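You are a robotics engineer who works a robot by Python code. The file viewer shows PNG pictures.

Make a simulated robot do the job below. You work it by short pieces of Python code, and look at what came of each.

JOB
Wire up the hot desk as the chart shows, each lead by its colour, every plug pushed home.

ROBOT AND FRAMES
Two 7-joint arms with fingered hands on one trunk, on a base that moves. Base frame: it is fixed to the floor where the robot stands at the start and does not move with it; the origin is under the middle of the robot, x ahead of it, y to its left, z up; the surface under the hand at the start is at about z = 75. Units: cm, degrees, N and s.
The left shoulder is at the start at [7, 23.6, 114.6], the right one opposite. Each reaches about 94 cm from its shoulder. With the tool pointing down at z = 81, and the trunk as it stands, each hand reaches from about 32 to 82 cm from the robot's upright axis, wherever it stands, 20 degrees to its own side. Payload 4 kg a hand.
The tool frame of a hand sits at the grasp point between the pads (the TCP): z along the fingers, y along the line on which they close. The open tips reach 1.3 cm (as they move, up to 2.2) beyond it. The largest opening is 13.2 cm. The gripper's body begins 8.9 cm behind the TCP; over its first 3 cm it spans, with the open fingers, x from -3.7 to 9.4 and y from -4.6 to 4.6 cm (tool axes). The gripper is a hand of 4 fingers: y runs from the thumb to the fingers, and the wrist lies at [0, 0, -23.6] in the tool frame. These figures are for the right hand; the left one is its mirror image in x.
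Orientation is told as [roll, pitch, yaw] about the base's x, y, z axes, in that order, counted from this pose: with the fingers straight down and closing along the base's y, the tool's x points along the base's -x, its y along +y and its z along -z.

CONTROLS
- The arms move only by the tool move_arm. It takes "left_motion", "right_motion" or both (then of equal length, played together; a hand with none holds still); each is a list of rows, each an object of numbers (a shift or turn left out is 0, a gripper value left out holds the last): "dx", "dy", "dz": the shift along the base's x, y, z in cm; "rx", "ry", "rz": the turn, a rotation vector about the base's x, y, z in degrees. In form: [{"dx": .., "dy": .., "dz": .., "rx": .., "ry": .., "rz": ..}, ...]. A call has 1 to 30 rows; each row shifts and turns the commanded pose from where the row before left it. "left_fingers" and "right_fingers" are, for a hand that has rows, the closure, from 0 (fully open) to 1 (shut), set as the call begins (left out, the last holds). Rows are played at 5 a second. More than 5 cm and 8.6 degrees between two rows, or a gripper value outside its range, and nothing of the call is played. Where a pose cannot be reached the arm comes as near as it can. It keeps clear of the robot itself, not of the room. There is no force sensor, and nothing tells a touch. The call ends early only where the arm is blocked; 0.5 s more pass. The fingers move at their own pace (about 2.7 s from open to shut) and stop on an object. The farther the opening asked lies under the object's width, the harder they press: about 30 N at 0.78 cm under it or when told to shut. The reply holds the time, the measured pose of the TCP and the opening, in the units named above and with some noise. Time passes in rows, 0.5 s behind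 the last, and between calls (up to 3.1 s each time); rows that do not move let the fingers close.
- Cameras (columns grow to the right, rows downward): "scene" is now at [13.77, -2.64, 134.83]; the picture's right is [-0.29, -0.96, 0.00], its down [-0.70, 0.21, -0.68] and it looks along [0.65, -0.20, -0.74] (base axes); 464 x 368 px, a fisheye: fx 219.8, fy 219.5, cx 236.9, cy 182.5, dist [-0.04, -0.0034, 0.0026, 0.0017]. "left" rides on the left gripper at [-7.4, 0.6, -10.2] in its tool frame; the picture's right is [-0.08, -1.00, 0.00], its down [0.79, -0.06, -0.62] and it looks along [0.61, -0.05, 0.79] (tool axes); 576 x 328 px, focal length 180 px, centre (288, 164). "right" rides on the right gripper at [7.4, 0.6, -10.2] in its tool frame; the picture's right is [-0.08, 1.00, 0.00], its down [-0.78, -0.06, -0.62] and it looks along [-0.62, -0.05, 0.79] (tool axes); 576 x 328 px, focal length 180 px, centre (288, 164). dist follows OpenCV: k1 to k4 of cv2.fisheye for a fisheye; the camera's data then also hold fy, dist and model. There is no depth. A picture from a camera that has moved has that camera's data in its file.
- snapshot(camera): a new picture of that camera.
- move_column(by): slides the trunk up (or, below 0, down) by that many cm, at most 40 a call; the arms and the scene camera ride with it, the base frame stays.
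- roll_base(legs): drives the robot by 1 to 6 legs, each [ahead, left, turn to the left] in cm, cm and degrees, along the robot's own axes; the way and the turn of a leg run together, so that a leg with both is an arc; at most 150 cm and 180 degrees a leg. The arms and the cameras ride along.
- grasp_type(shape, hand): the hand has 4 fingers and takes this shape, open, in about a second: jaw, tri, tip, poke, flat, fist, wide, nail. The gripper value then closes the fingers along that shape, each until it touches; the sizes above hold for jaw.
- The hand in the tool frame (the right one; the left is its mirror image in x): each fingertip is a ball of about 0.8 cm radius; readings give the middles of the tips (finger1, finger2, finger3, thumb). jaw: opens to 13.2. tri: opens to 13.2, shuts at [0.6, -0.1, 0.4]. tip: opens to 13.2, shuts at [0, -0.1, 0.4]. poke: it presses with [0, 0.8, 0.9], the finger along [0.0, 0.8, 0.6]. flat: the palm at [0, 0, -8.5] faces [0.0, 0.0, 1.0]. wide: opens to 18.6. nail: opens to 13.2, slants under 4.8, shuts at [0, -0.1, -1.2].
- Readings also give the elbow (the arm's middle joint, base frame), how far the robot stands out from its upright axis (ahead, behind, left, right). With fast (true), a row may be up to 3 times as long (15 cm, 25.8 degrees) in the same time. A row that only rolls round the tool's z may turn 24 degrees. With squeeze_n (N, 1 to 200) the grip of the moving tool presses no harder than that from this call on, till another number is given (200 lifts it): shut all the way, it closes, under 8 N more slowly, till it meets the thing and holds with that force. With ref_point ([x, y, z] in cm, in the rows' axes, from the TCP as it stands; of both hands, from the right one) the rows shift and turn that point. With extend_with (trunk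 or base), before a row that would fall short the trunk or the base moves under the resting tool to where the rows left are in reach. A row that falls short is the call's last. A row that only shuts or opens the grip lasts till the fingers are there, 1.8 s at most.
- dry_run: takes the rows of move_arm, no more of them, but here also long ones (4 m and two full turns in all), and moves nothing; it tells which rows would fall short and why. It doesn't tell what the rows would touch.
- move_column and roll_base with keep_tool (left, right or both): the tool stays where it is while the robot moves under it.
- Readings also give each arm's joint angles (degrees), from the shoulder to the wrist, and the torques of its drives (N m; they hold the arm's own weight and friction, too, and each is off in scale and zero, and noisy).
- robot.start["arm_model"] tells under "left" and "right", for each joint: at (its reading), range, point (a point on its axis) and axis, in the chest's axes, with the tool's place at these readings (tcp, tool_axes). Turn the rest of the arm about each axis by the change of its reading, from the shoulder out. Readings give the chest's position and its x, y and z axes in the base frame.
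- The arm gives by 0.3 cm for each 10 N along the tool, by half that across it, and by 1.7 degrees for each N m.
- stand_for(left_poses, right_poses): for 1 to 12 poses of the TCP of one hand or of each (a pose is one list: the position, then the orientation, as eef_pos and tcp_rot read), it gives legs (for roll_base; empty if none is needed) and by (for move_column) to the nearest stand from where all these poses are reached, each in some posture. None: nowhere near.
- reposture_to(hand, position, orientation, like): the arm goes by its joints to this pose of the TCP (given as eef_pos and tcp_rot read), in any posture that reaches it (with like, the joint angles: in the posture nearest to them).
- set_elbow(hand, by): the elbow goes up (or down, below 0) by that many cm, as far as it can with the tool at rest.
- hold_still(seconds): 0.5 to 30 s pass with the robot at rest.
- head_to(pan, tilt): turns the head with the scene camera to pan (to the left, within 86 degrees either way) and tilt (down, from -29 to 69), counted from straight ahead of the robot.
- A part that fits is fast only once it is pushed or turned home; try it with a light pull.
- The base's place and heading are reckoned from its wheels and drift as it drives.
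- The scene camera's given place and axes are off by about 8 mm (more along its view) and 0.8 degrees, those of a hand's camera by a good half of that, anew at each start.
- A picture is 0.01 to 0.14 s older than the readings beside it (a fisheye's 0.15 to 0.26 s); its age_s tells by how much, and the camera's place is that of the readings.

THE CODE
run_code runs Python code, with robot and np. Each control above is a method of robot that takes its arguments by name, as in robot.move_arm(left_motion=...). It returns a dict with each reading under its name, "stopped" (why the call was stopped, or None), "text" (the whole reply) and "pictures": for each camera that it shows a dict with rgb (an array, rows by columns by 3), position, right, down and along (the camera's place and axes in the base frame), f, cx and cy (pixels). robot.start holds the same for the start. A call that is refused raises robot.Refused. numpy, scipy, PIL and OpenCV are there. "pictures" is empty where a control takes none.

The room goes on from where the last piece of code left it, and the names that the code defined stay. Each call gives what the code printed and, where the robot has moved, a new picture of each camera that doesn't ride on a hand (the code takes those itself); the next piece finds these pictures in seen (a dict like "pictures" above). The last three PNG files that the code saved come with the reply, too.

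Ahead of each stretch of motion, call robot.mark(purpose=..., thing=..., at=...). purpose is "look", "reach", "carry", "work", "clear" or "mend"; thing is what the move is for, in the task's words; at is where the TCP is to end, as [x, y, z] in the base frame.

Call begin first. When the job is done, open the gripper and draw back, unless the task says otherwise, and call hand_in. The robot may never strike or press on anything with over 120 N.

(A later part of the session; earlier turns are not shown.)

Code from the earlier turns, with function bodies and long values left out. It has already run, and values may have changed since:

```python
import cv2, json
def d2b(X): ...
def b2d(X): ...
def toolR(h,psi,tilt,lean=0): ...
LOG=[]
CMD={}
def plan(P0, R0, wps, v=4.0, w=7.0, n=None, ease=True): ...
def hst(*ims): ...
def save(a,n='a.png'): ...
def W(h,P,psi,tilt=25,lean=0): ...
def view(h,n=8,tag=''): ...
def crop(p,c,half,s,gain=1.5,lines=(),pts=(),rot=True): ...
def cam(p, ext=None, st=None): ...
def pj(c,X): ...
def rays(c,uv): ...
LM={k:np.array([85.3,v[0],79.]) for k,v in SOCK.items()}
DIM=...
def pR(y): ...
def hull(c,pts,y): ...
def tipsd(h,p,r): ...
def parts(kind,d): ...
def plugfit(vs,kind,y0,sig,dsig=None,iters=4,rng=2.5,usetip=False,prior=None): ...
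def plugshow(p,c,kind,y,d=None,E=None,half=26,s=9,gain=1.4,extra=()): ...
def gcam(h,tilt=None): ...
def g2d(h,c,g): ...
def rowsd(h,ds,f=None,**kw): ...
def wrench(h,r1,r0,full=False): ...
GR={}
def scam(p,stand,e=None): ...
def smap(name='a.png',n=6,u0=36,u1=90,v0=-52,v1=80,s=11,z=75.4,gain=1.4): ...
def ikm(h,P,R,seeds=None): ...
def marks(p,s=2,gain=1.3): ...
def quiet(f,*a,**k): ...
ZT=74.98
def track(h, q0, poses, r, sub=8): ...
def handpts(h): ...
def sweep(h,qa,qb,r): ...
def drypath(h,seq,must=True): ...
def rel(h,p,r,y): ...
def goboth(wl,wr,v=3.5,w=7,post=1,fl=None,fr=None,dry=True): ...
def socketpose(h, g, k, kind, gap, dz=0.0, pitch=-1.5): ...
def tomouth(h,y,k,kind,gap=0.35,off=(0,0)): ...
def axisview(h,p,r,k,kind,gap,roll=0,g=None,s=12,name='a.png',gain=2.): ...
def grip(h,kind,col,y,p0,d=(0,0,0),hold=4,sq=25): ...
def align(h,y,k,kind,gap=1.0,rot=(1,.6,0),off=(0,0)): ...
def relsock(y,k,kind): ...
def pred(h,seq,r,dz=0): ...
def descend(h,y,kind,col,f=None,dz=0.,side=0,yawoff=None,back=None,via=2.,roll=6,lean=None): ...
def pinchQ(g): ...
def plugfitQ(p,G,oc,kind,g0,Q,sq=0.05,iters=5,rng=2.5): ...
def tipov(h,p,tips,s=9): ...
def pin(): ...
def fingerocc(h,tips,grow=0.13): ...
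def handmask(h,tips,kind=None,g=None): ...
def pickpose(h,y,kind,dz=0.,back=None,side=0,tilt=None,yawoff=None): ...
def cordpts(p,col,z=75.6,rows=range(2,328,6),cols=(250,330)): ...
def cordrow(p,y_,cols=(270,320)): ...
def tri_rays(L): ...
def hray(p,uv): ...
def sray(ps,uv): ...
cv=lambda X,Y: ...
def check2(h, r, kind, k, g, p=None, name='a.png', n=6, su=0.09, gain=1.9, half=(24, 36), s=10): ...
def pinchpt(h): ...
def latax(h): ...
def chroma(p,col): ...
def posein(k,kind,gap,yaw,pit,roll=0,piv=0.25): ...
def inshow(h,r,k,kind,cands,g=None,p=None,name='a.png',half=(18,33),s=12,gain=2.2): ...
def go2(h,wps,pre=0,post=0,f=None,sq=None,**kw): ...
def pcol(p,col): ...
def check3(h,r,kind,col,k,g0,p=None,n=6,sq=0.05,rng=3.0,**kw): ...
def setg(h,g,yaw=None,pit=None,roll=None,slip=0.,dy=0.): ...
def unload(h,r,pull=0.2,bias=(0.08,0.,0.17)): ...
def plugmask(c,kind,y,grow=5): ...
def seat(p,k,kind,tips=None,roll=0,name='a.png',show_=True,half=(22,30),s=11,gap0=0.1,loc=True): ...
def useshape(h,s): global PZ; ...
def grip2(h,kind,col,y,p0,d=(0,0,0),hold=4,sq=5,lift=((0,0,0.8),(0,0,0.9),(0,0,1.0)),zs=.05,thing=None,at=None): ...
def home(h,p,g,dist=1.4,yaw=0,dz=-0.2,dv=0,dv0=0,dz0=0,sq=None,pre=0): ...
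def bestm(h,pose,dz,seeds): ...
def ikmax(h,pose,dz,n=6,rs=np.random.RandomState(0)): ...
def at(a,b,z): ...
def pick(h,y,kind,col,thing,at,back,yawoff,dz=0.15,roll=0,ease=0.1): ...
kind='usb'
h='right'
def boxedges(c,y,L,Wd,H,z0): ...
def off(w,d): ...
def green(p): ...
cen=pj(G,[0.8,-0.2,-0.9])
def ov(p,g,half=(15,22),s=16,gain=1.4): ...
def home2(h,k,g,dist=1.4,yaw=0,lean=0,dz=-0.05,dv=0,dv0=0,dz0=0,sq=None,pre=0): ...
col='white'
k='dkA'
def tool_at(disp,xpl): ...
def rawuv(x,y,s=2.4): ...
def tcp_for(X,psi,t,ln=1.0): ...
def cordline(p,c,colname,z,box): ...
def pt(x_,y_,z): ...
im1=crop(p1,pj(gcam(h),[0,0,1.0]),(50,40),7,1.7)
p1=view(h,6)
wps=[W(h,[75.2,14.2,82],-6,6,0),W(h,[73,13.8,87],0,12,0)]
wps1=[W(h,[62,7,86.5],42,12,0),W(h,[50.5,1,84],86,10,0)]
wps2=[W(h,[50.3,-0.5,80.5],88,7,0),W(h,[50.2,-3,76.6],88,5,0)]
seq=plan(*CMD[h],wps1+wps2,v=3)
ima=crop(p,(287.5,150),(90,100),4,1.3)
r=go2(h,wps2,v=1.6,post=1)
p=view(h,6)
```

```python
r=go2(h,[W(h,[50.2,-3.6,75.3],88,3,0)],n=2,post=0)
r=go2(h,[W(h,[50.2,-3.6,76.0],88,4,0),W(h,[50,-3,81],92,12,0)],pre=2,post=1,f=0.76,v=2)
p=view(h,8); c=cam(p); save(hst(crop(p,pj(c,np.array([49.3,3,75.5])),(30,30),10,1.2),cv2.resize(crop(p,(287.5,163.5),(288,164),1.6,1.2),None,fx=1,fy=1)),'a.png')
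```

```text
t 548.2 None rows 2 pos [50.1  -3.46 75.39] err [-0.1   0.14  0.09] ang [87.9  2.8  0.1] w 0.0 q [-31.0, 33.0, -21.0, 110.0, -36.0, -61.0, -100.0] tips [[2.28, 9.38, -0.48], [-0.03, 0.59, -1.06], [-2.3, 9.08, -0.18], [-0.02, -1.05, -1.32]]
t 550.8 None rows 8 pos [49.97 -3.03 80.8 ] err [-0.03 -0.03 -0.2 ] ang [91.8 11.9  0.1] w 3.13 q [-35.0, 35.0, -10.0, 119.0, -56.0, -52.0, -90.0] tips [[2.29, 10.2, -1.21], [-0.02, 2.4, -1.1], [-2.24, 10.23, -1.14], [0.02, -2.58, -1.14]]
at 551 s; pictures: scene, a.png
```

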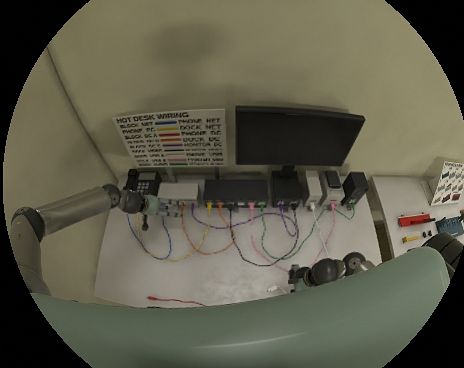

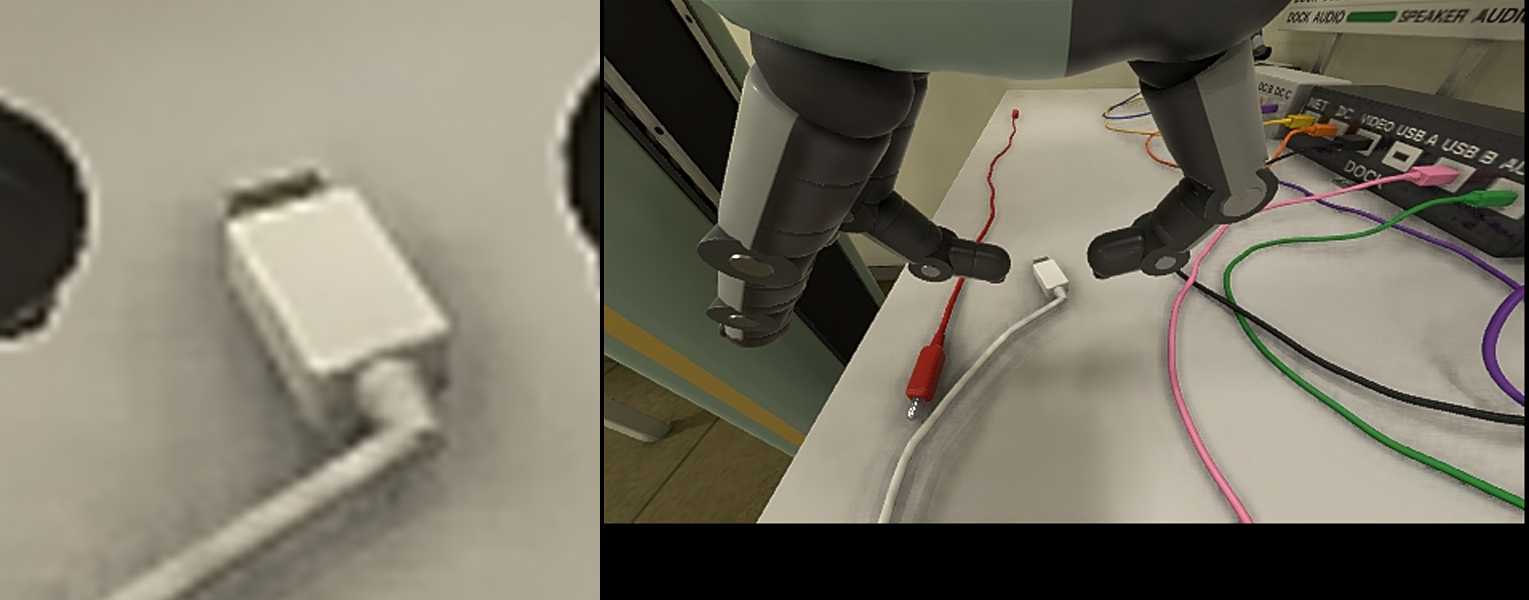

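```python
oc=fingerocc(h,r[h+'_fingertips'])
def bestfit(p,c,oc,kind,y0,dys=(-8,0,8),dls=(-.3,0,.3)):
    out=[]
    for a in dys:
        for l in dls:
            for f_ in (-.3,.3):
                y=np.array(y0,float); y[3]+=a; y[:3]+=pR(y)@[f_,l,0]
                try: y1,d,E,q_=plugfit([(p,c,oc)],kind,y,[.5,.5,0,8,0,0],None,iters=5,rng=2.0); out.append((q_[1]/np.sqrt(q_[0]),y1,E,q_))
                except Exception as e: pass
    out.sort(key=lambda x:x[0]); print([(o[1].round(2).tolist(),o[3]) for o in out[:3]]); return out[0][1],out[0][2]
uvc=pj(c,np.array([49.3,3,75.5])); uvf=np.array([uvc[0]+30-290/10,uvc[1]+30-205/10]); d=rays(c,uvf); Xf=c[0]+d*(76.04-c[0][2])/d[2]; print(Xf.round(2))
y,E=bestfit(p,c,oc,kind,[Xf[0],Xf[1],ZT+.53,113,0,0]); ima=plugshow(p,c,kind,y,None,E[0],half=24,s=10,gain=1.2)
yr,d,E,q_=plugfit([(p,c,oc)],'dc',np.array([43.29,-5.68,75.56,-90,0,0]),[.5,.5,0,8,0,0],None,iters=7,rng=4); print(yr.round(2),q_)
save(hst(ima,plugshow(p,c,'dc',yr,None,E[0],half=34,s=7,gain=1.4)),'a.png')
TILT=22.; useshape(h,'tip'); Pp,psi,t=pickpose(h,y,kind,dz=0.05,back=2.4,yawoff=4); useshape(h,'nail'); print(Pp.round(2),psi)
seq=plan(*CMD[h],[W(h,Pp+[1.5,-3,5],psi,22),W(h,Pp,psi,22),W(h,Pp+[0,0,3],psi,22),W(h,[43.2,-5,79.5],93,22),W(h,[43.2,-5,77],93,22),W(h,[45,-4,82],90,22),W(h,[60,8,86],40,22),W(h,[78,15,81],3,22),W(h,[83,15,80],8,22)]); pred(h,seq[::3]+[seq[-1]],r)
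```

```text
[49.2   4.09 76.04]
[([49.22, 4.12, 75.51, 112.15, 0.0, 0.0], (61, 0.101)), ([49.22, 4.11, 75.51, 112.14, 0.0, 0.0], (60, 0.101)), ([49.22, 4.12, 75.51, 112.11, 0.0, 0.0], (60, 0.104))]
[ 43.16  -5.53  75.56 -89.78   0.     0.  ] (96, 0.131)
[50.11  1.7  76.05] 116.15106723590824
   [50. -3. 81.] [-33.  36. -10. 117. -59. -50. -90.] err 0.0 margin 25.0 elbow [ 28. -28. 117.]
   [52. -2. 81.] [-23.  38. -13. 111. -71. -39. -98.] err 0.0 margin 13.0 elbow [ 33. -29. 116.]
   [50.  2. 79.] [ -22.   34.  -17.  108.  -68.  -41. -103.] err 0.0 margin 16.0 elbow [ 33. -27. 114.]
   [43. -5. 79.] [ -49.   37.   -4.  115.  -46.  -33. -107.] err 0.0 margin 17.0 elbow [ 23. -30. 122.]
   [46. -3. 83.] [-49.  35.  -1. 122. -48. -37. -95.] err 0.0 margin 17.0 elbow [ 22. -30. 122.]
   [52.  2. 85.] [-44.  25.  -4. 126. -44. -49. -81.] err 0.0 margin 18.0 elbow [ 21. -24. 118.]
   [59.  7. 86.] [-35.  15. -13. 124. -22. -63. -83.] err 0.0 margin 20.0 elbow [ 23. -18. 113.]
   [68. 11. 84.] [-17.  14. -30. 112.  10. -69. -81.] err 0.0 margin 32.0 elbow [ 32. -15. 109.]
   [78. 15. 81.] [  2.   5. -36.  87.  25. -68. -72.] err 0.0 margin 28.0 elbow [ 42.  -7. 108.]
   [83. 15. 80.] [  6.   1. -28.  79.  14. -64. -75.] err 0.0 margin 24.0 elbow [ 45.  -5. 108.]
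at 551 s; pictures: a.png
```

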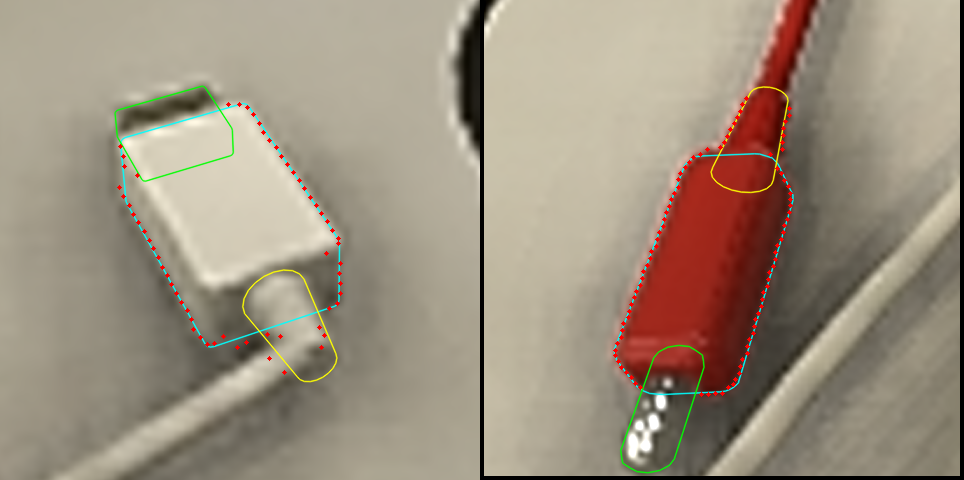

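```python
robot.mark(purpose='mend',thing='white lead',at=list(d2b(Pp)))
r=robot.grasp_type(shape='tip',hand=h); LOG.append(r); useshape(h,'tip'); TILT=22.; G=gcam(h)
fw=np.array([np.cos(np.radians(psi)),np.sin(np.radians(psi)),0])
r=go2(h,[W(h,Pp-2.5*fw+[0,0,4.5],psi,22,1)],post=6,f=0.775,v=1.2,w=4)
p=view(h,10); c=cam(p); oc=fingerocc(h,r[h+'_fingertips'])
y,d,E,q_=plugfit([(p,c,oc)],kind,y,[.3,.3,0,4,0,0],None,iters=6,rng=2); print(y.round(2),q_); ima=plugshow(p,c,kind,y,None,E[0],half=24,s=10,gain=1.2); save(ima,'b.png')
rf=LOG[-1]
r,p,y2=descend(h,y,kind,col,back=2.4,yawoff=4,via=2.0,roll=0,dz=0.08,lean=1.0); F=wrench(h,r,rf)
T=(tipsd(h,p,r)-y2[:3])@pR(np.r_[y2[:4],0,0]); print(T.round(2), tipsd(h,p,r).round(2))
```

```text
t 555.0 None rows 15 pos [51.18 -0.49 80.61] err [-0.03  0.05  0.06] ang [116.   21.9   1.4] w 2.98 q [-19.0, 39.0, -18.0, 109.0, -71.0, -37.0, -98.0] tips [[2.29, 10.29, -1.18], [0.03, 2.25, 0.54], [-2.33, 9.81, -0.88], [-0.03, -2.39, 0.31]]
[ 49.33   4.01  75.51 111.36   0.     0.  ] (62, 0.155)
t 556.5 None rows 5 pos [50.23  1.74 76.48] err [0.05 0.16 0.4 ] ang [115.4  22.2   0.5] w 3.01 q [-19.0, 35.0, -22.0, 102.0, -61.0, -39.0, -107.0] tips [[2.29, 10.29, -1.18], [0.03, 2.25, 0.54], [-2.33, 9.81, -0.88], [0.04, -2.21, 0.19]]
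   tool [50.11  1.72 76.43] [115.1  22.2   0.5] cmd [50.18  1.58 76.08]
   plug [ 49.17   4.03  75.48 112.35   0.     0.  ] (74, 0.241)
   tips rel. plug [[-5.56, 10.16, 1.27], [-2.43, 2.27, 0.46], [-1.15, 9.88, 2.73], [-2.36, -2.19, 0.74]]
   push force (desk) [  0.3  -0.1 -14.7] res [-0.79 -0.33 -0.39  0.54  0.07 -0.13  0.08]
[[-5.56 10.16  1.27]
 [-2.43  2.27  0.46]
 [-1.15  9.88  2.73]
 [-2.36 -2.19  0.74]] [[41.88 -4.98 76.76]
 [47.99  0.92 75.94]
 [40.47 -0.79 78.22]
 [52.09  2.69 76.22]]
at 556 s; pictures: scene, b.png, a.png
```

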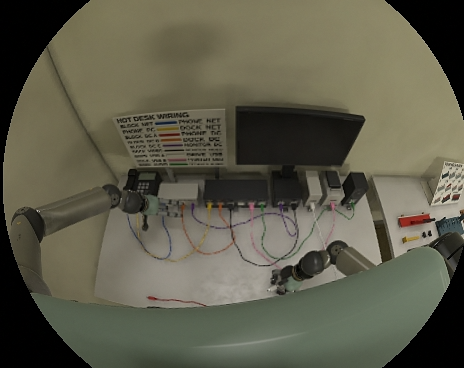

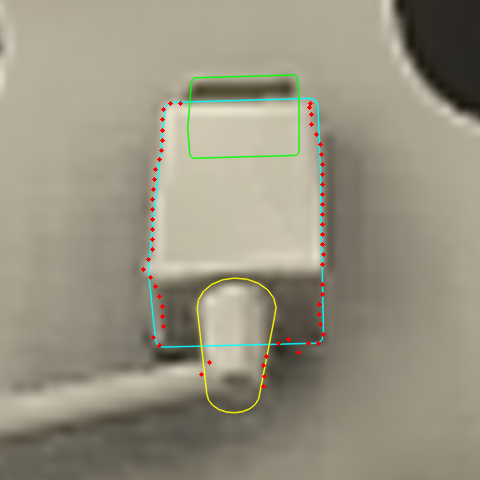

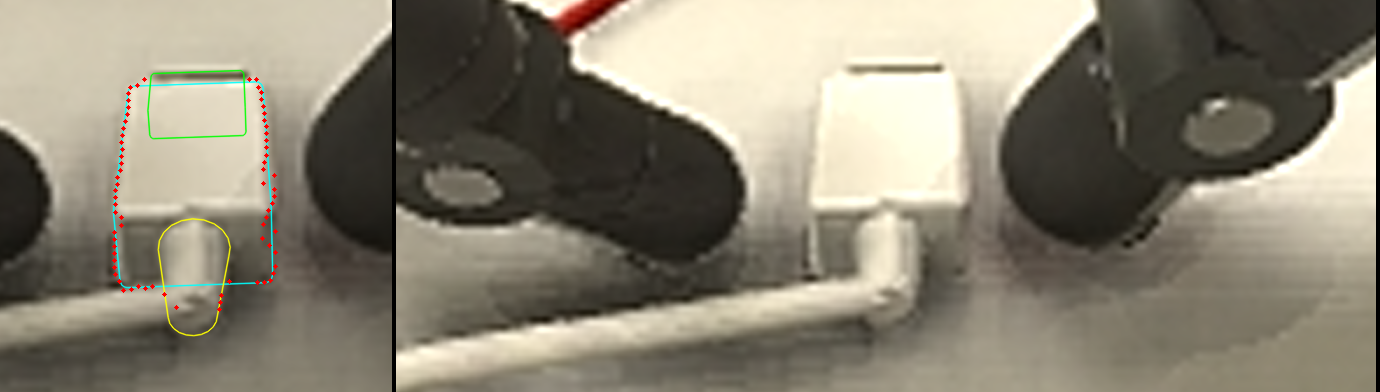

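```python
y2[2]=75.48
r,p,g=grip2(h,kind,'white',y2,p,d=(fw[0]*0.22,fw[1]*0.22,0.22),hold=5,sq=4,zs=.08,lift=((0,0,0.8),(0,0,0.9),(0,0,1.3)))
save(hst(ov(p,g,gain=1.2),crop(p,cen,(15,22),16,1.2),cv2.resize(crop(p,(287.5,163.5),(288,164),1.1,1.2),None,fx=1,fy=1)),'b.png')
```

```text
t 558.2 None pos [50.37  1.86 76.69] err [0.28 0.08 0.39] ang [115.   22.    0.7] w 1.47 tips [[2.29, 9.87, -0.79], [0.03, 1.34, 0.46], [-2.29, 9.35, -0.47], [0.01, -1.72, 0.34]] tq [-0.09, 7.64, 1.09, 1.53, -0.46, -0.64, -0.1]
t 559.2 None pos [50.04  1.64 79.29] err [-0.05 -0.14 -0.01] ang [115.2  22.1   1. ] w 1.33 tips [[2.33, 9.2, -0.44], [0.02, 1.35, 0.49], [-2.34, 9.03, -0.34], [-0.02, -1.63, 0.37]] tq [2.8, 7.97, 3.14, 4.77, -0.22, 0.3, -0.09]
   grip [ 2.37 -0.04 -1.02  0.67  0.35  2.98] (37, 0.152) Q [-2.21  0.03  0.54]
at 559 s; pictures: scene, a.png, b.png
```

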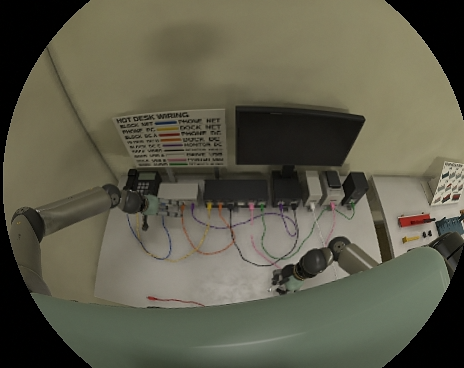

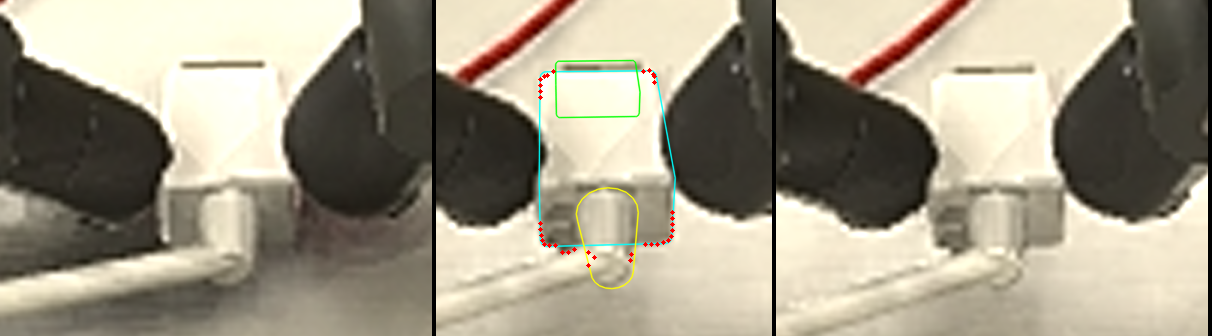

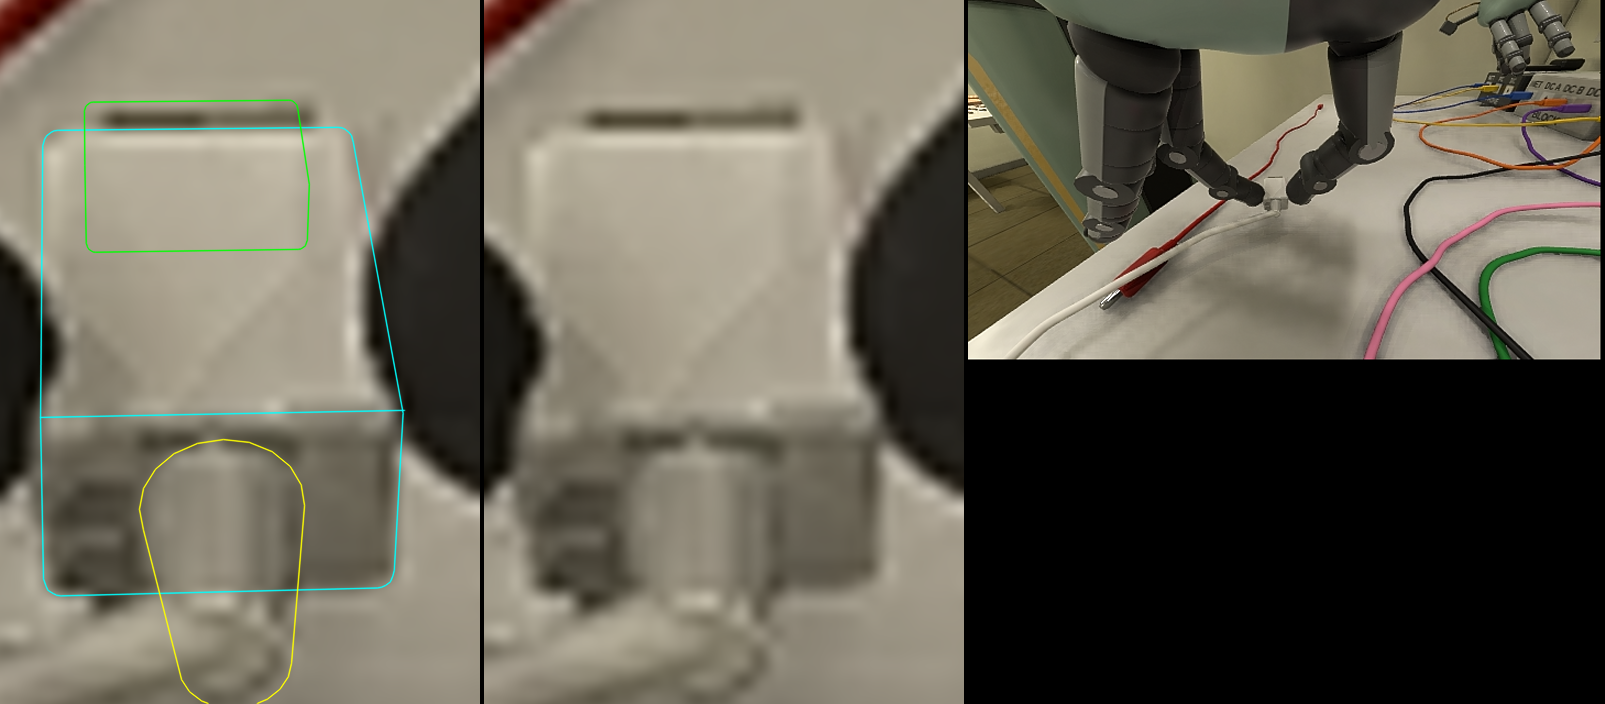

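```python
g=setg(h,g,yaw=-0.5,roll=1.5); GR[h]=pinchQ(g)
c=cam(p); yr1,d,E,q_=plugfit([(pcol(p,'red'),c,fingerocc(h,r[h+'_fingertips']))],'dc',yr,[.5,.5,0,8,0,0],None,iters=7,rng=4); print('red',yr1.round(2),q_)
ima=plugshow(p,c,'dc',yr1,None,E[0],half=40,s=5,gain=1.4)
def over(yr,z,dl=0,ln=-1.0):
    hd=(yr[3]+180)%360; Xp=yr[:3]+pR(yr)@[-1.15,dl,0]; ps_=hd-g[3]; Rg=toolR(h,ps_,TILT,ln); o=Rg@np.array([0,g[1]+GR[h][0]*np.sin(np.radians(g[3])),0.42]); return np.r_[Xp[:2]-o[:2],z],ps_,ln
Pg,ps_,ln=over(yr1 if abs(yr1[:2]-yr[:2]).max()<1.5 else yr,79.6); print(Pg.round(2),ps_)
robot.mark(purpose='mend',thing='white plug deeper into the pinch',at=list(d2b(Pg-[0,0,2.4])))
wps=[W(h,[47,-1.5,80.5],104,TILT,0),W(h,Pg-[0,0.8,-0.3],ps_,TILT,ln)]
seq=plan(*CMD[h],wps+[W(h,Pg-[0,0,2.9],ps_,TILT,ln)],v=2.4); drypath(h,seq)
r=go2(h,wps,post=2,v=2.2,w=5); rf=r
p=view(h,10); c=cam(p); yy=g2d(h,c,g); print('white',yy.round(2))
ls=[]
for x,col_ in zip(parts('dc',DIM['dc'])[:3],[(0,255,255),(0,255,0),(255,255,0)]):
    hh=hull(c,x,yr1)[0]; ls.append((np.vstack([hh,hh[:1]]),col_))
save(hst(ima,crop(p,pj(G,[0,0,-1.5]),(45,45),9,1.4,ls),ov(p,g,gain=1.2)),'a.png')
```

```text
red [ 43.57  -5.45  75.56 -89.55   0.     0.  ] (131, 0.261)
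[43.48 -4.46 79.6 ] 90.94875708533058
every row is in reach
t 561.1 None rows 9 pos [43.65 -5.29 79.86] err [ 0.18 -0.03 -0.04] ang [90.9 22.2 -1.2] w 1.35 q [-52.0, 40.0, -6.0, 117.0, -39.0, -31.0, -105.0] tips [[2.32, 9.46, -0.57], [0.02, 1.35, 0.49], [-2.34, 9.03, -0.34], [-0.02, -1.63, 0.37]]
white [43.58 -3.11 78.89 90.33  0.3   0.51]
at 561 s; pictures: scene, a.png
```

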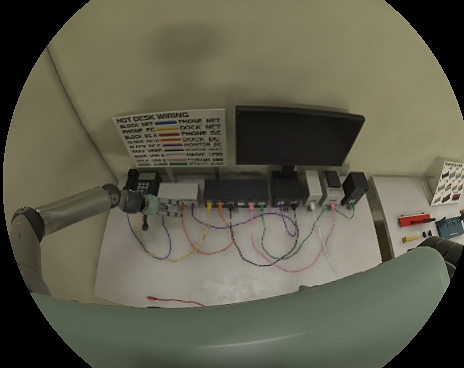

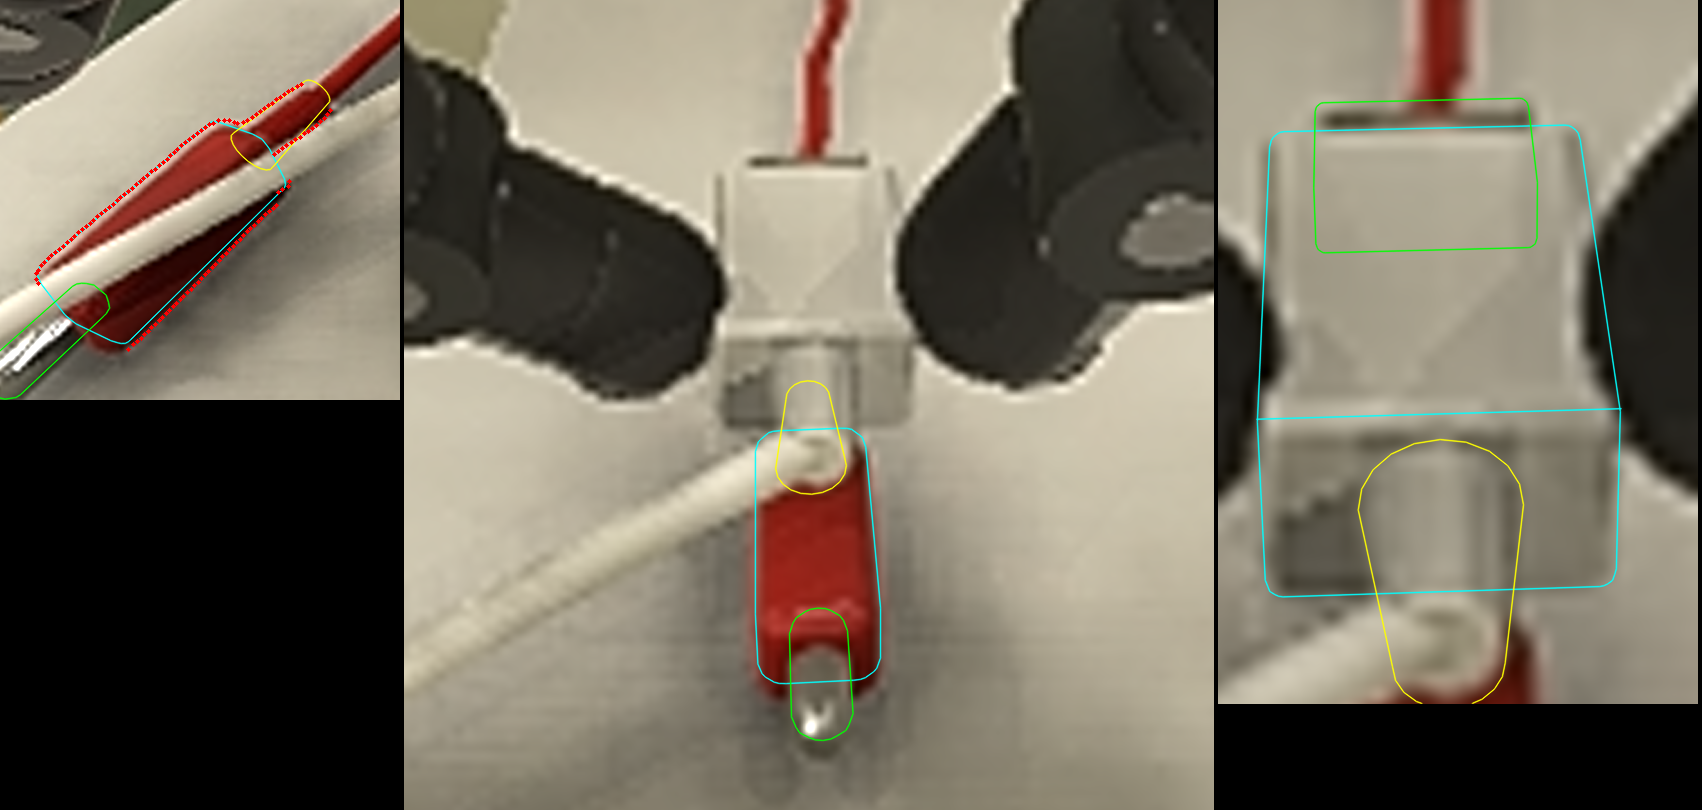

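```python
p0_=p
r=rowsd(h,[(0,0.5,-0.9),(0,0.3,-0.8),(0,0,-0.45),(0,0,-0.3),(0,0,-0.25),(0,0,-0.2),(0,0,0)]); F=wrench(h,r,rf)
p1=view(h,8)
save(hst(ov(p0_,g,gain=1.3),ov(p1,g,gain=1.5),crop(p1,(287.5,150),(50,50),6,1.5)),'a.png')
```

```text
t 563.0 None pos [43.48 -4.46 77.07] err [0.   0.   0.07] ang [90.9 22.2 -1.1] w 1.14 tips [[2.32, 9.46, -0.57], [0.05, 1.23, 0.56], [-2.34, 9.03, -0.34], [-0.04, -1.4, 0.34]] tq [-4.8, 7.6, 2.14, 4.53, -0.21, 0.04, -0.1]
   push force (desk) [-0.7 -0.6  0. ] res [ 0.03  0.69 -0.01 -0.22 -0.01  0.09  0.04]
at 563 s; pictures: scene, a.png
```

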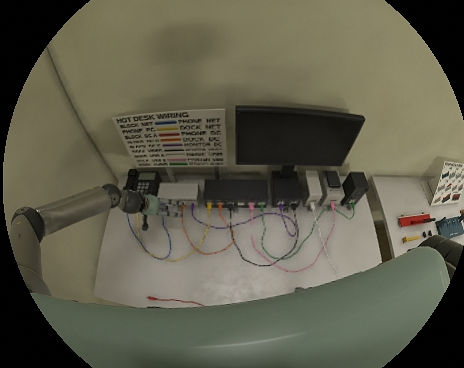

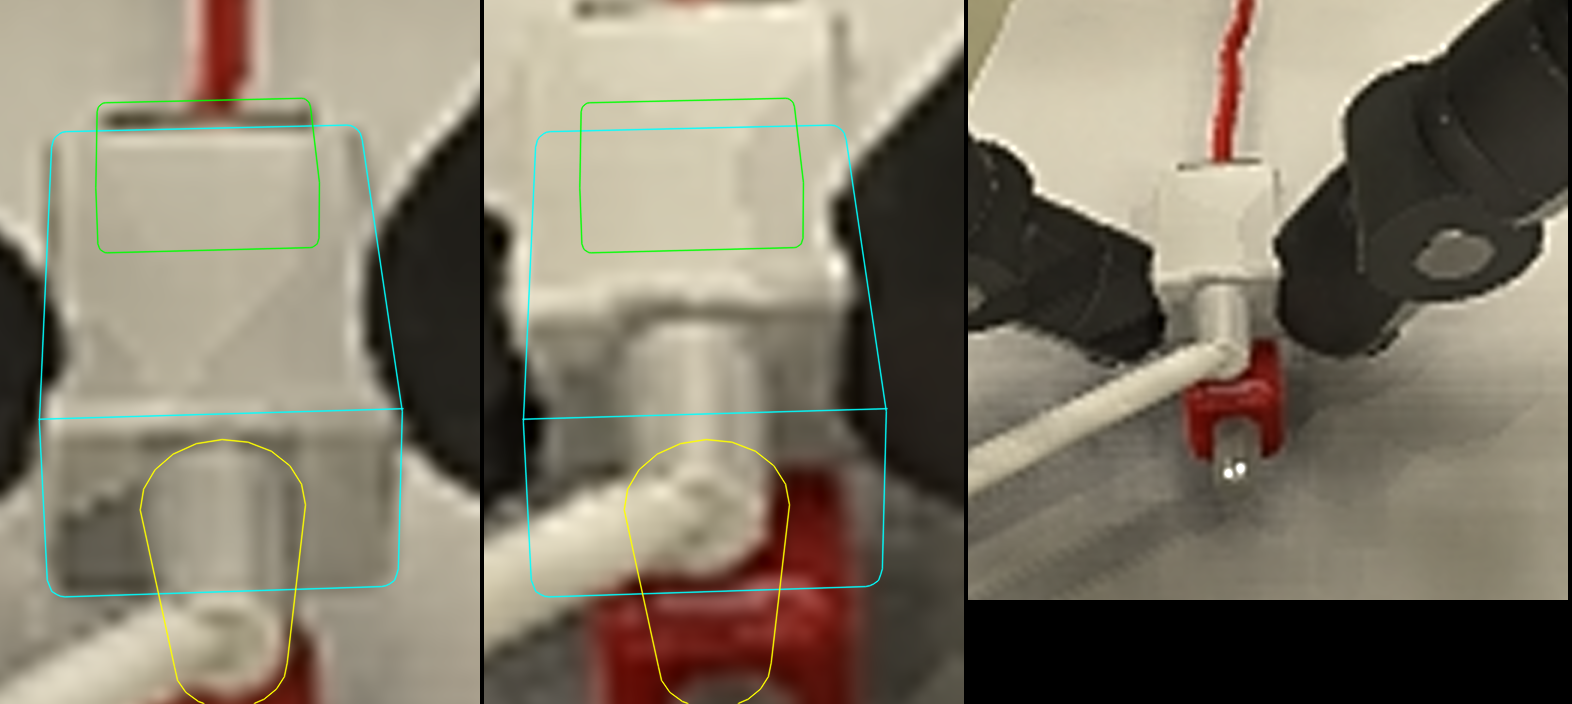

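```python
r=rowsd(h,[(0,0,0),(0,0,0.05),(0,0.08,0.28),(0,0,0)],f=0.85)
p2=view(h,8); cen2=cen+np.array([0,3.0])
def ov2(p,g,gain=1.5,half=(17,24),s=14):
    ls=[]
    for x,col_ in zip(parts(kind,DIM[kind])[:3],[(0,255,255),(0,255,0),(255,255,0)]):
        hh=hull(G,x,g)[0]; ls.append((np.vstack([hh,hh[:1]]),col_))
    L,Wd,H=DIM[kind][:3]; ls.append((pj(G,g[:3]+np.array([[-L+.03,-Wd/2,H/2-.03],[-L+.03,Wd/2,H/2-.03]])@pR(g).T),(0,255,255)))
    return crop(p,cen2,half,s,gain,ls)
ga=g+[0,0,0.6,0,0,0]; gb=g+[-0.08,0,0.27,0,0,0]
save(hst(ov2(p1,ga),ov2(p2,gb),crop(p2,(287.5,150),(50,50),6,1.5)),'a.png')
```

```text
t 564.9 None pos [43.35 -4.38 77.5 ] err [-0.13  0.    0.17] ang [90.9 22.2 -1. ] w 2.05 tips [[2.23, 10.23, -1.13], [0.03, 1.87, 0.48], [-2.31, 10.23, -1.15], [-0.05, -1.97, 0.28]] tq [-4.66, 7.41, 2.07, 5.08, -0.1, 0.16, -0.15]
at 565 s; pictures: scene, a.png
```

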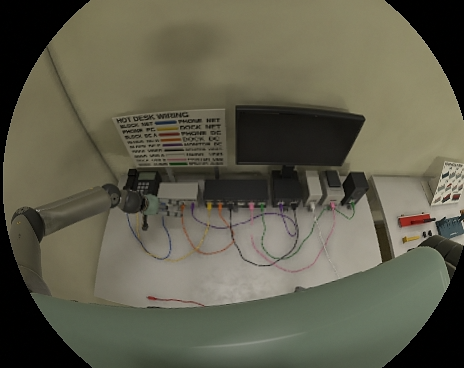

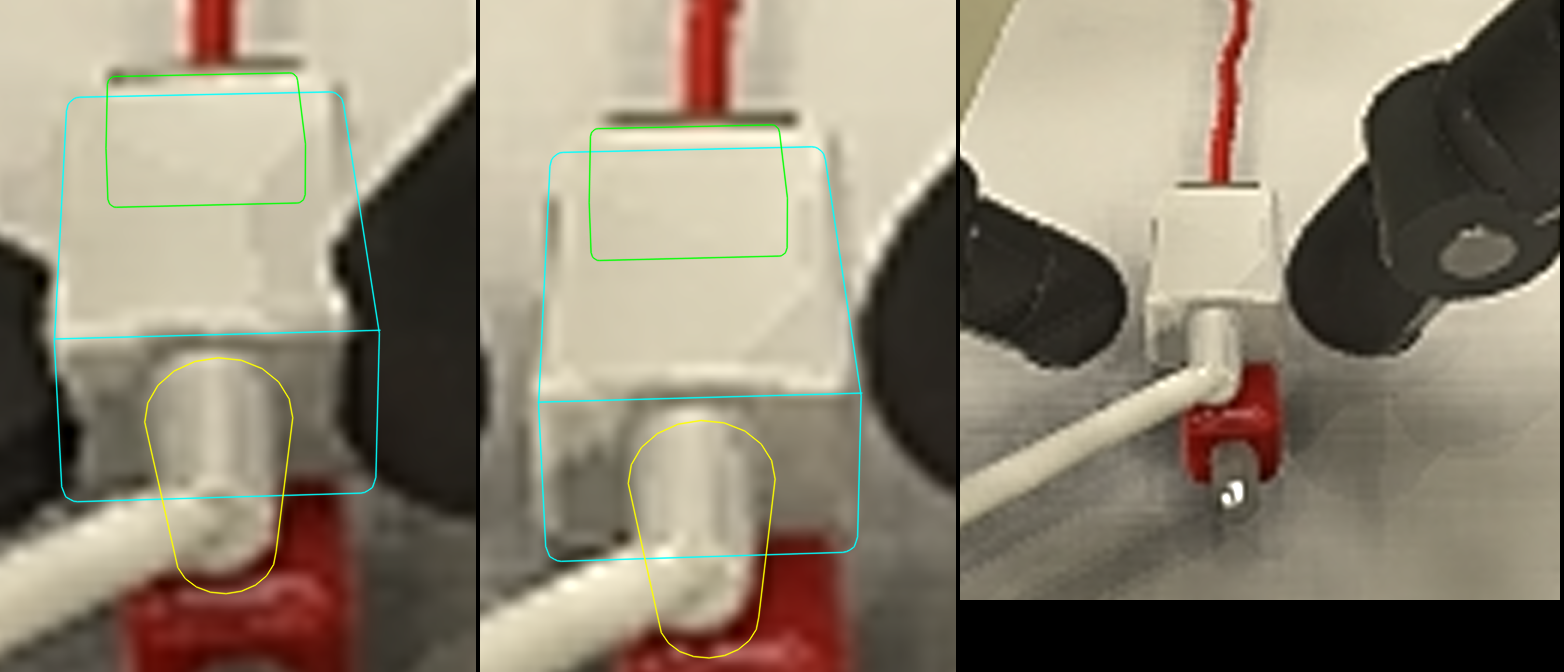

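```python
r=rowsd(h,[(0.05,0.15,0.05)]+[(0,0,0)]*3,f=1.0,squeeze_n=5)
p3=view(h,4)
robot.mark(purpose='carry',thing='white lead',at=list(d2b(LM[k]-[2.1,0,-0.7])))
r=rowsd(h,[(0,0,0),(0,0,0.7),(0.4,0,1.0),(1.0,0.2,1.2)],f=1.0,squeeze_n=12)
p=view(h,10); g0=g+[-0.2,-0.1,0.3,-1,0,-1.5]; oc=fingerocc(h,r[h+'_fingertips'])
g1,_,E,q_=plugfit([(p,G,oc)],kind,g0,[.3,.3,.06,6,3,6],None,iters=7,rng=2.5); print(g1.round(2),q_,pinchQ(g1).round(2))
save(hst(ov2(p3,g0),ov2(p,g1,1.3),crop(p,cen2,(17,24),14,1.3)),'a.png')
```

```text
t 566.2 None pos [43.44 -4.24 77.44] err [-0.09 -0.01  0.06] ang [91.  22.2 -1. ] w 1.54 tips [[2.25, 8.97, -0.22], [-0.04, 1.39, 0.54], [-2.33, 9.31, -0.36], [0.0, -1.52, 0.26]] tq [-4.2, 6.86, 2.21, 4.66, -0.15, 0.28, -0.06]
t 567.5 None pos [44.77 -4.05 80.3 ] err [-0.15 -0.01  0.02] ang [91.  22.1 -1. ] w 1.41 tips [[2.29, 7.95, 0.2], [0.0, 1.32, 0.49], [-2.29, 7.72, 0.37], [0.0, -1.52, 0.26]] tq [-3.61, 7.28, 2.9, 4.6, -0.13, 0.34, -0.17]
[ 2.26 -0.12 -0.7  -3.1   0.4  -1.52] (32, 0.198) [-2.1  -0.01  0.22]
at 567 s; pictures: scene, a.png
```

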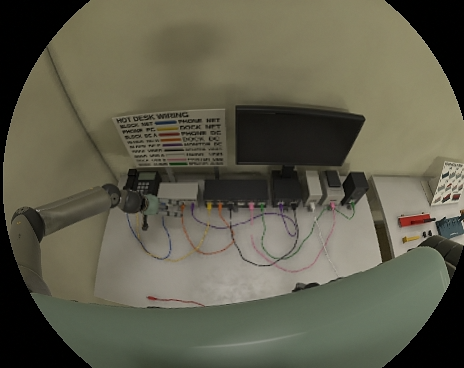

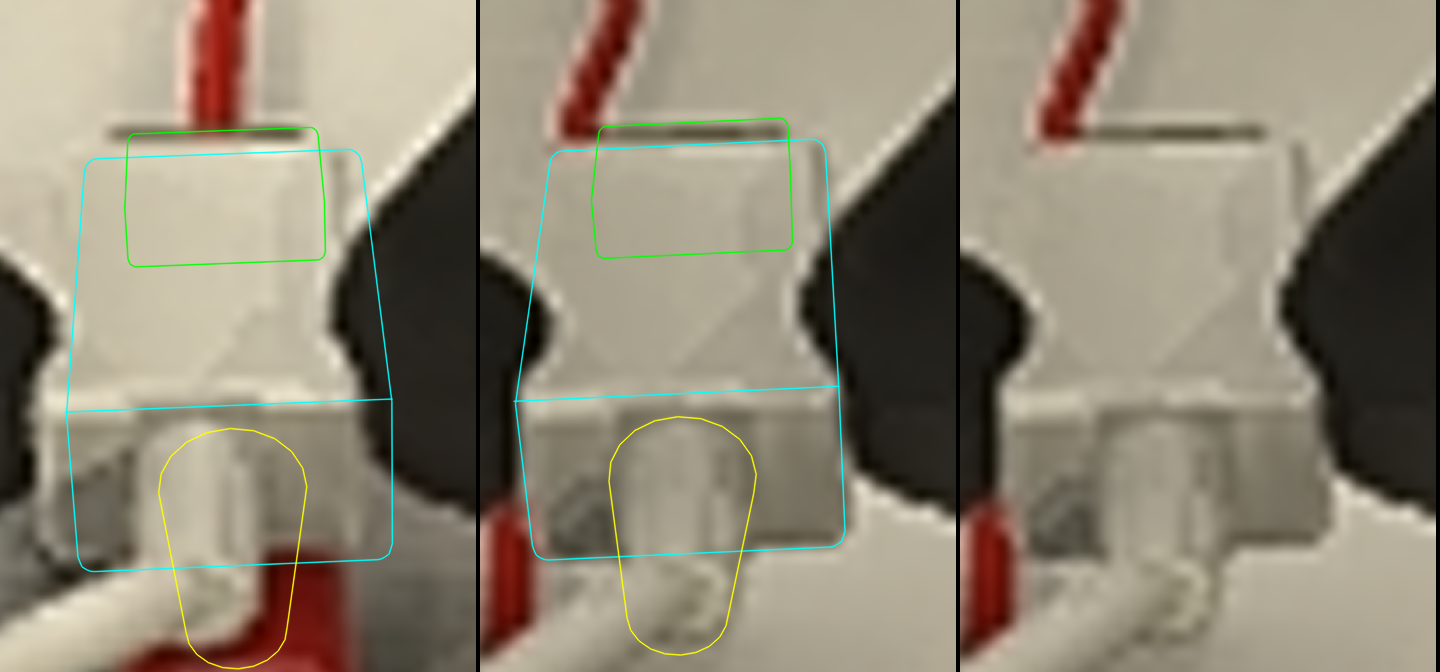

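```python
g=setg(h,g1,yaw=g1[3]) if False else g1.copy(); GR[h]=pinchQ(g); g=setg(h,g,yaw=-2.5,roll=0.2)
P,psi,t=socketpose(h,g,k,kind,3.8,dz=.6,pitch=g[4]); print(P.round(2),psi,t)
wps=[W(h,[51,1,84],75,TILT,0),W(h,[62,10,85],38,TILT,1),W(h,P+[-2.5,0,2.0],psi+4,t,2),W(h,P,psi,t,2)]
seq=plan(*CMD[h],wps,v=3); drypath(h,seq); pred(h,seq[::4]+[seq[-1]],r)
r=go2(h,wps,post=1,v=3.0); rf=r
p=view(h,10); p,g,y=check2(h,r,kind,k,g,p=p,gain=1.4)
save(hst(ov2(p,g,1.3),cv2.resize(crop(p,(287.5,163.5),(288,164),1.8,1.4),None,fx=1,fy=1)),'b.png'); ps=smap('c.png')
```

```text
[78.38 15.02 80.46] 2.5 22.40324830118275
every row is in reach
   [46. -3. 81.] [-47.  39.  -6. 118. -43. -35. -99.] err 0.0 margin 19.0 elbow [ 24. -31. 122.]
   [53.  3. 84.] [-37.  28.  -9. 123. -45. -50. -77.] err 0.0 margin 21.0 elbow [ 25. -25. 116.]
   [62. 10. 85.] [-27.  17. -21. 119. -16. -65. -77.] err 0.0 margin 25.0 elbow [ 27. -18. 111.]
   [73. 14. 83.] [ -6.  12. -35. 102.  12. -69. -69.] err 0.0 margin 35.0 elbow [ 38. -12. 108.]
   [78. 15. 80.] [  2.   6. -35.  87.  18. -66. -65.] err 0.0 margin 29.0 elbow [ 42.  -8. 108.]
t 572.1 None rows 17 pos [78.57 15.06 80.41] err [ 0.2   0.04 -0.05] ang [ 2.3 22.4  2.2] w 1.34 q [2.0, 6.0, -36.0, 88.0, 19.0, -66.0, -65.0] tips [[2.29, 7.83, 0.27], [0.0, 1.03, 0.37], [-2.29, 7.72, 0.37], [0.05, -1.46, 0.21]]
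   sock3 dkA cam shift [-0.03  0.    0.06] [104. -79. -92.] res 7.9 hole px 64
   gap 4.67 tip [-3.82  0.06  0.68] rear(v,z) [0.08 0.68] ypr [-0.2  0.   2.3]
at 578 s; pictures: scene, a.png, b.png, c.png
```

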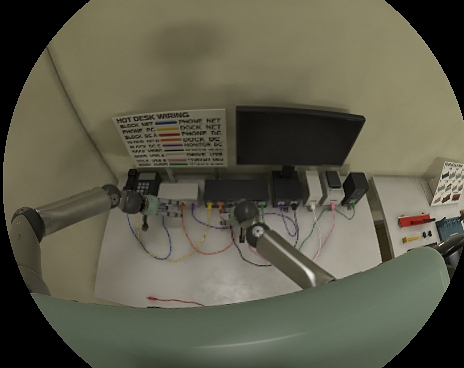

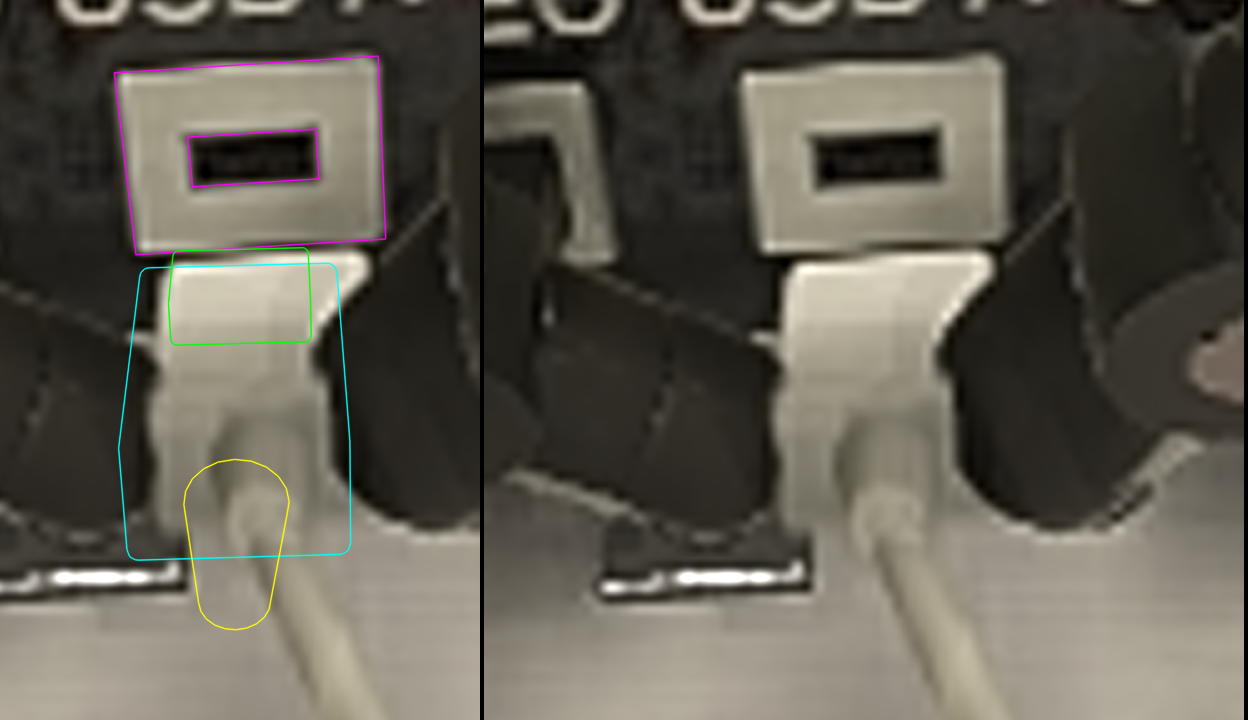

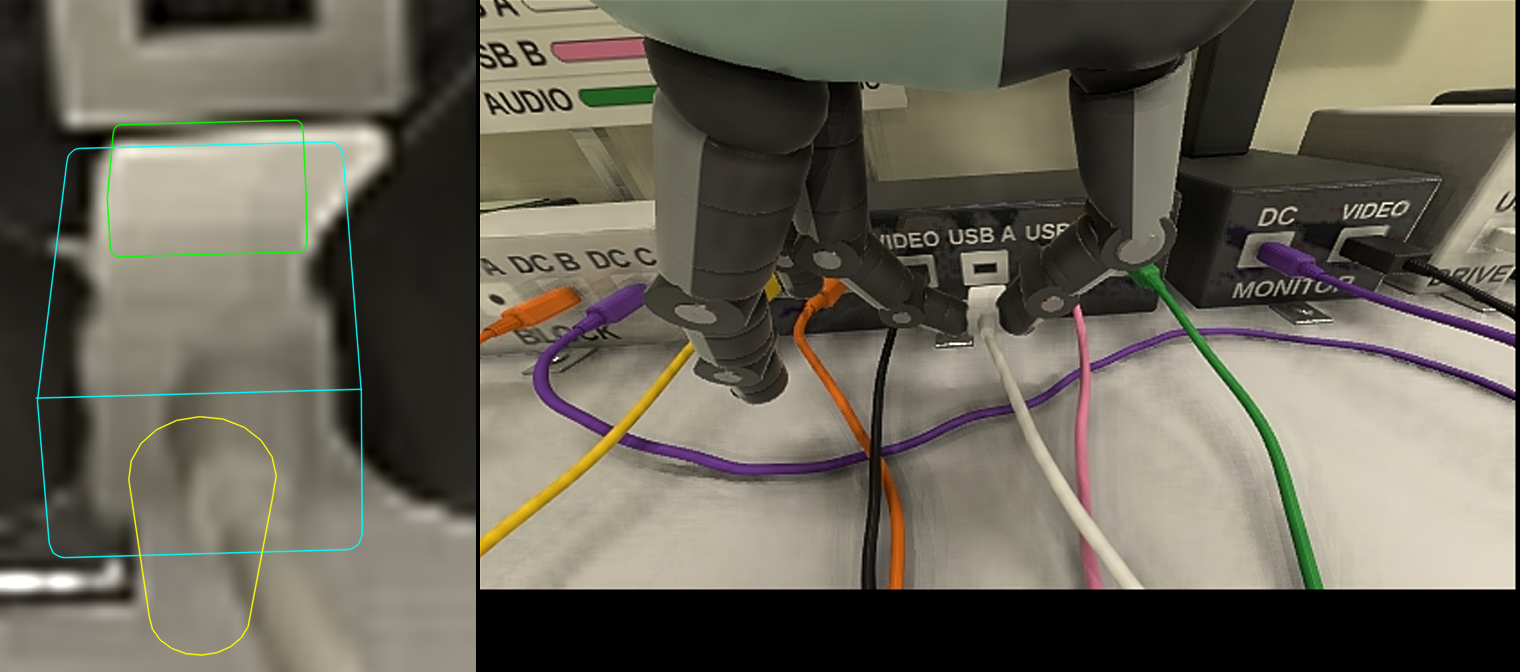

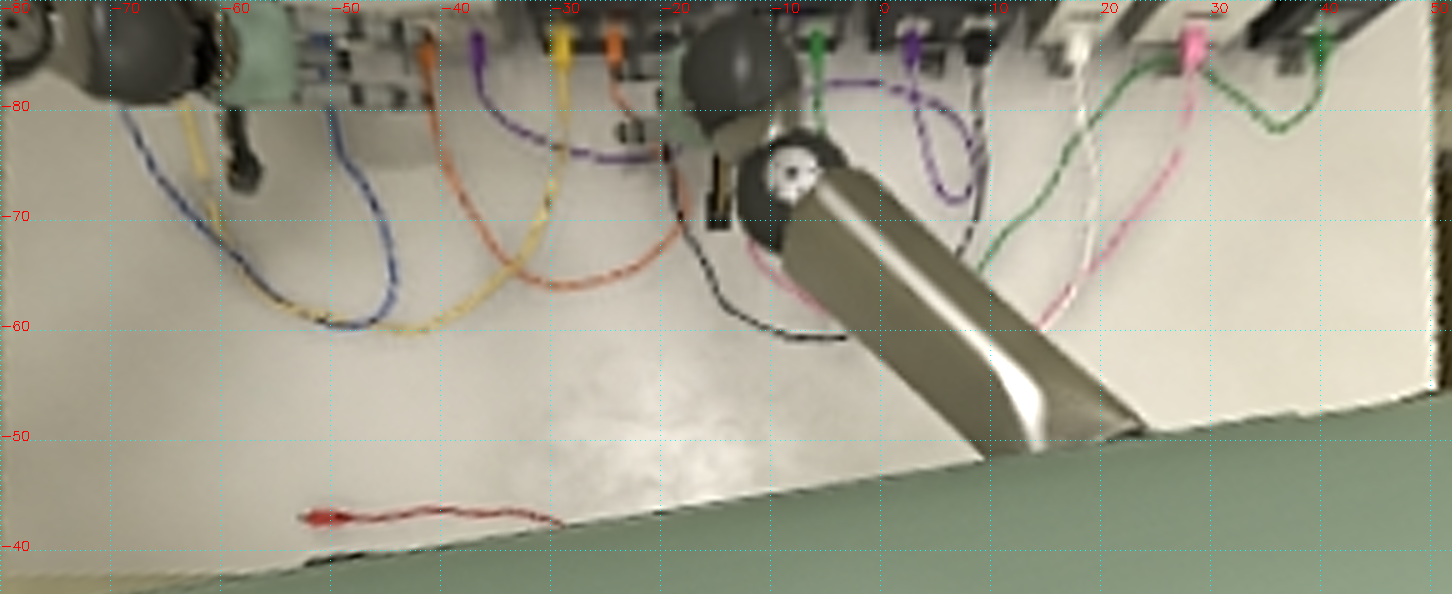

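```python
pn=view(h,2); save(hst(crop(p,cen2,(30,30),11,1.8),crop(pn,cen2,(30,30),11,1.8)),'a.png')
```

```text
at 578 s; pictures: a.png
```

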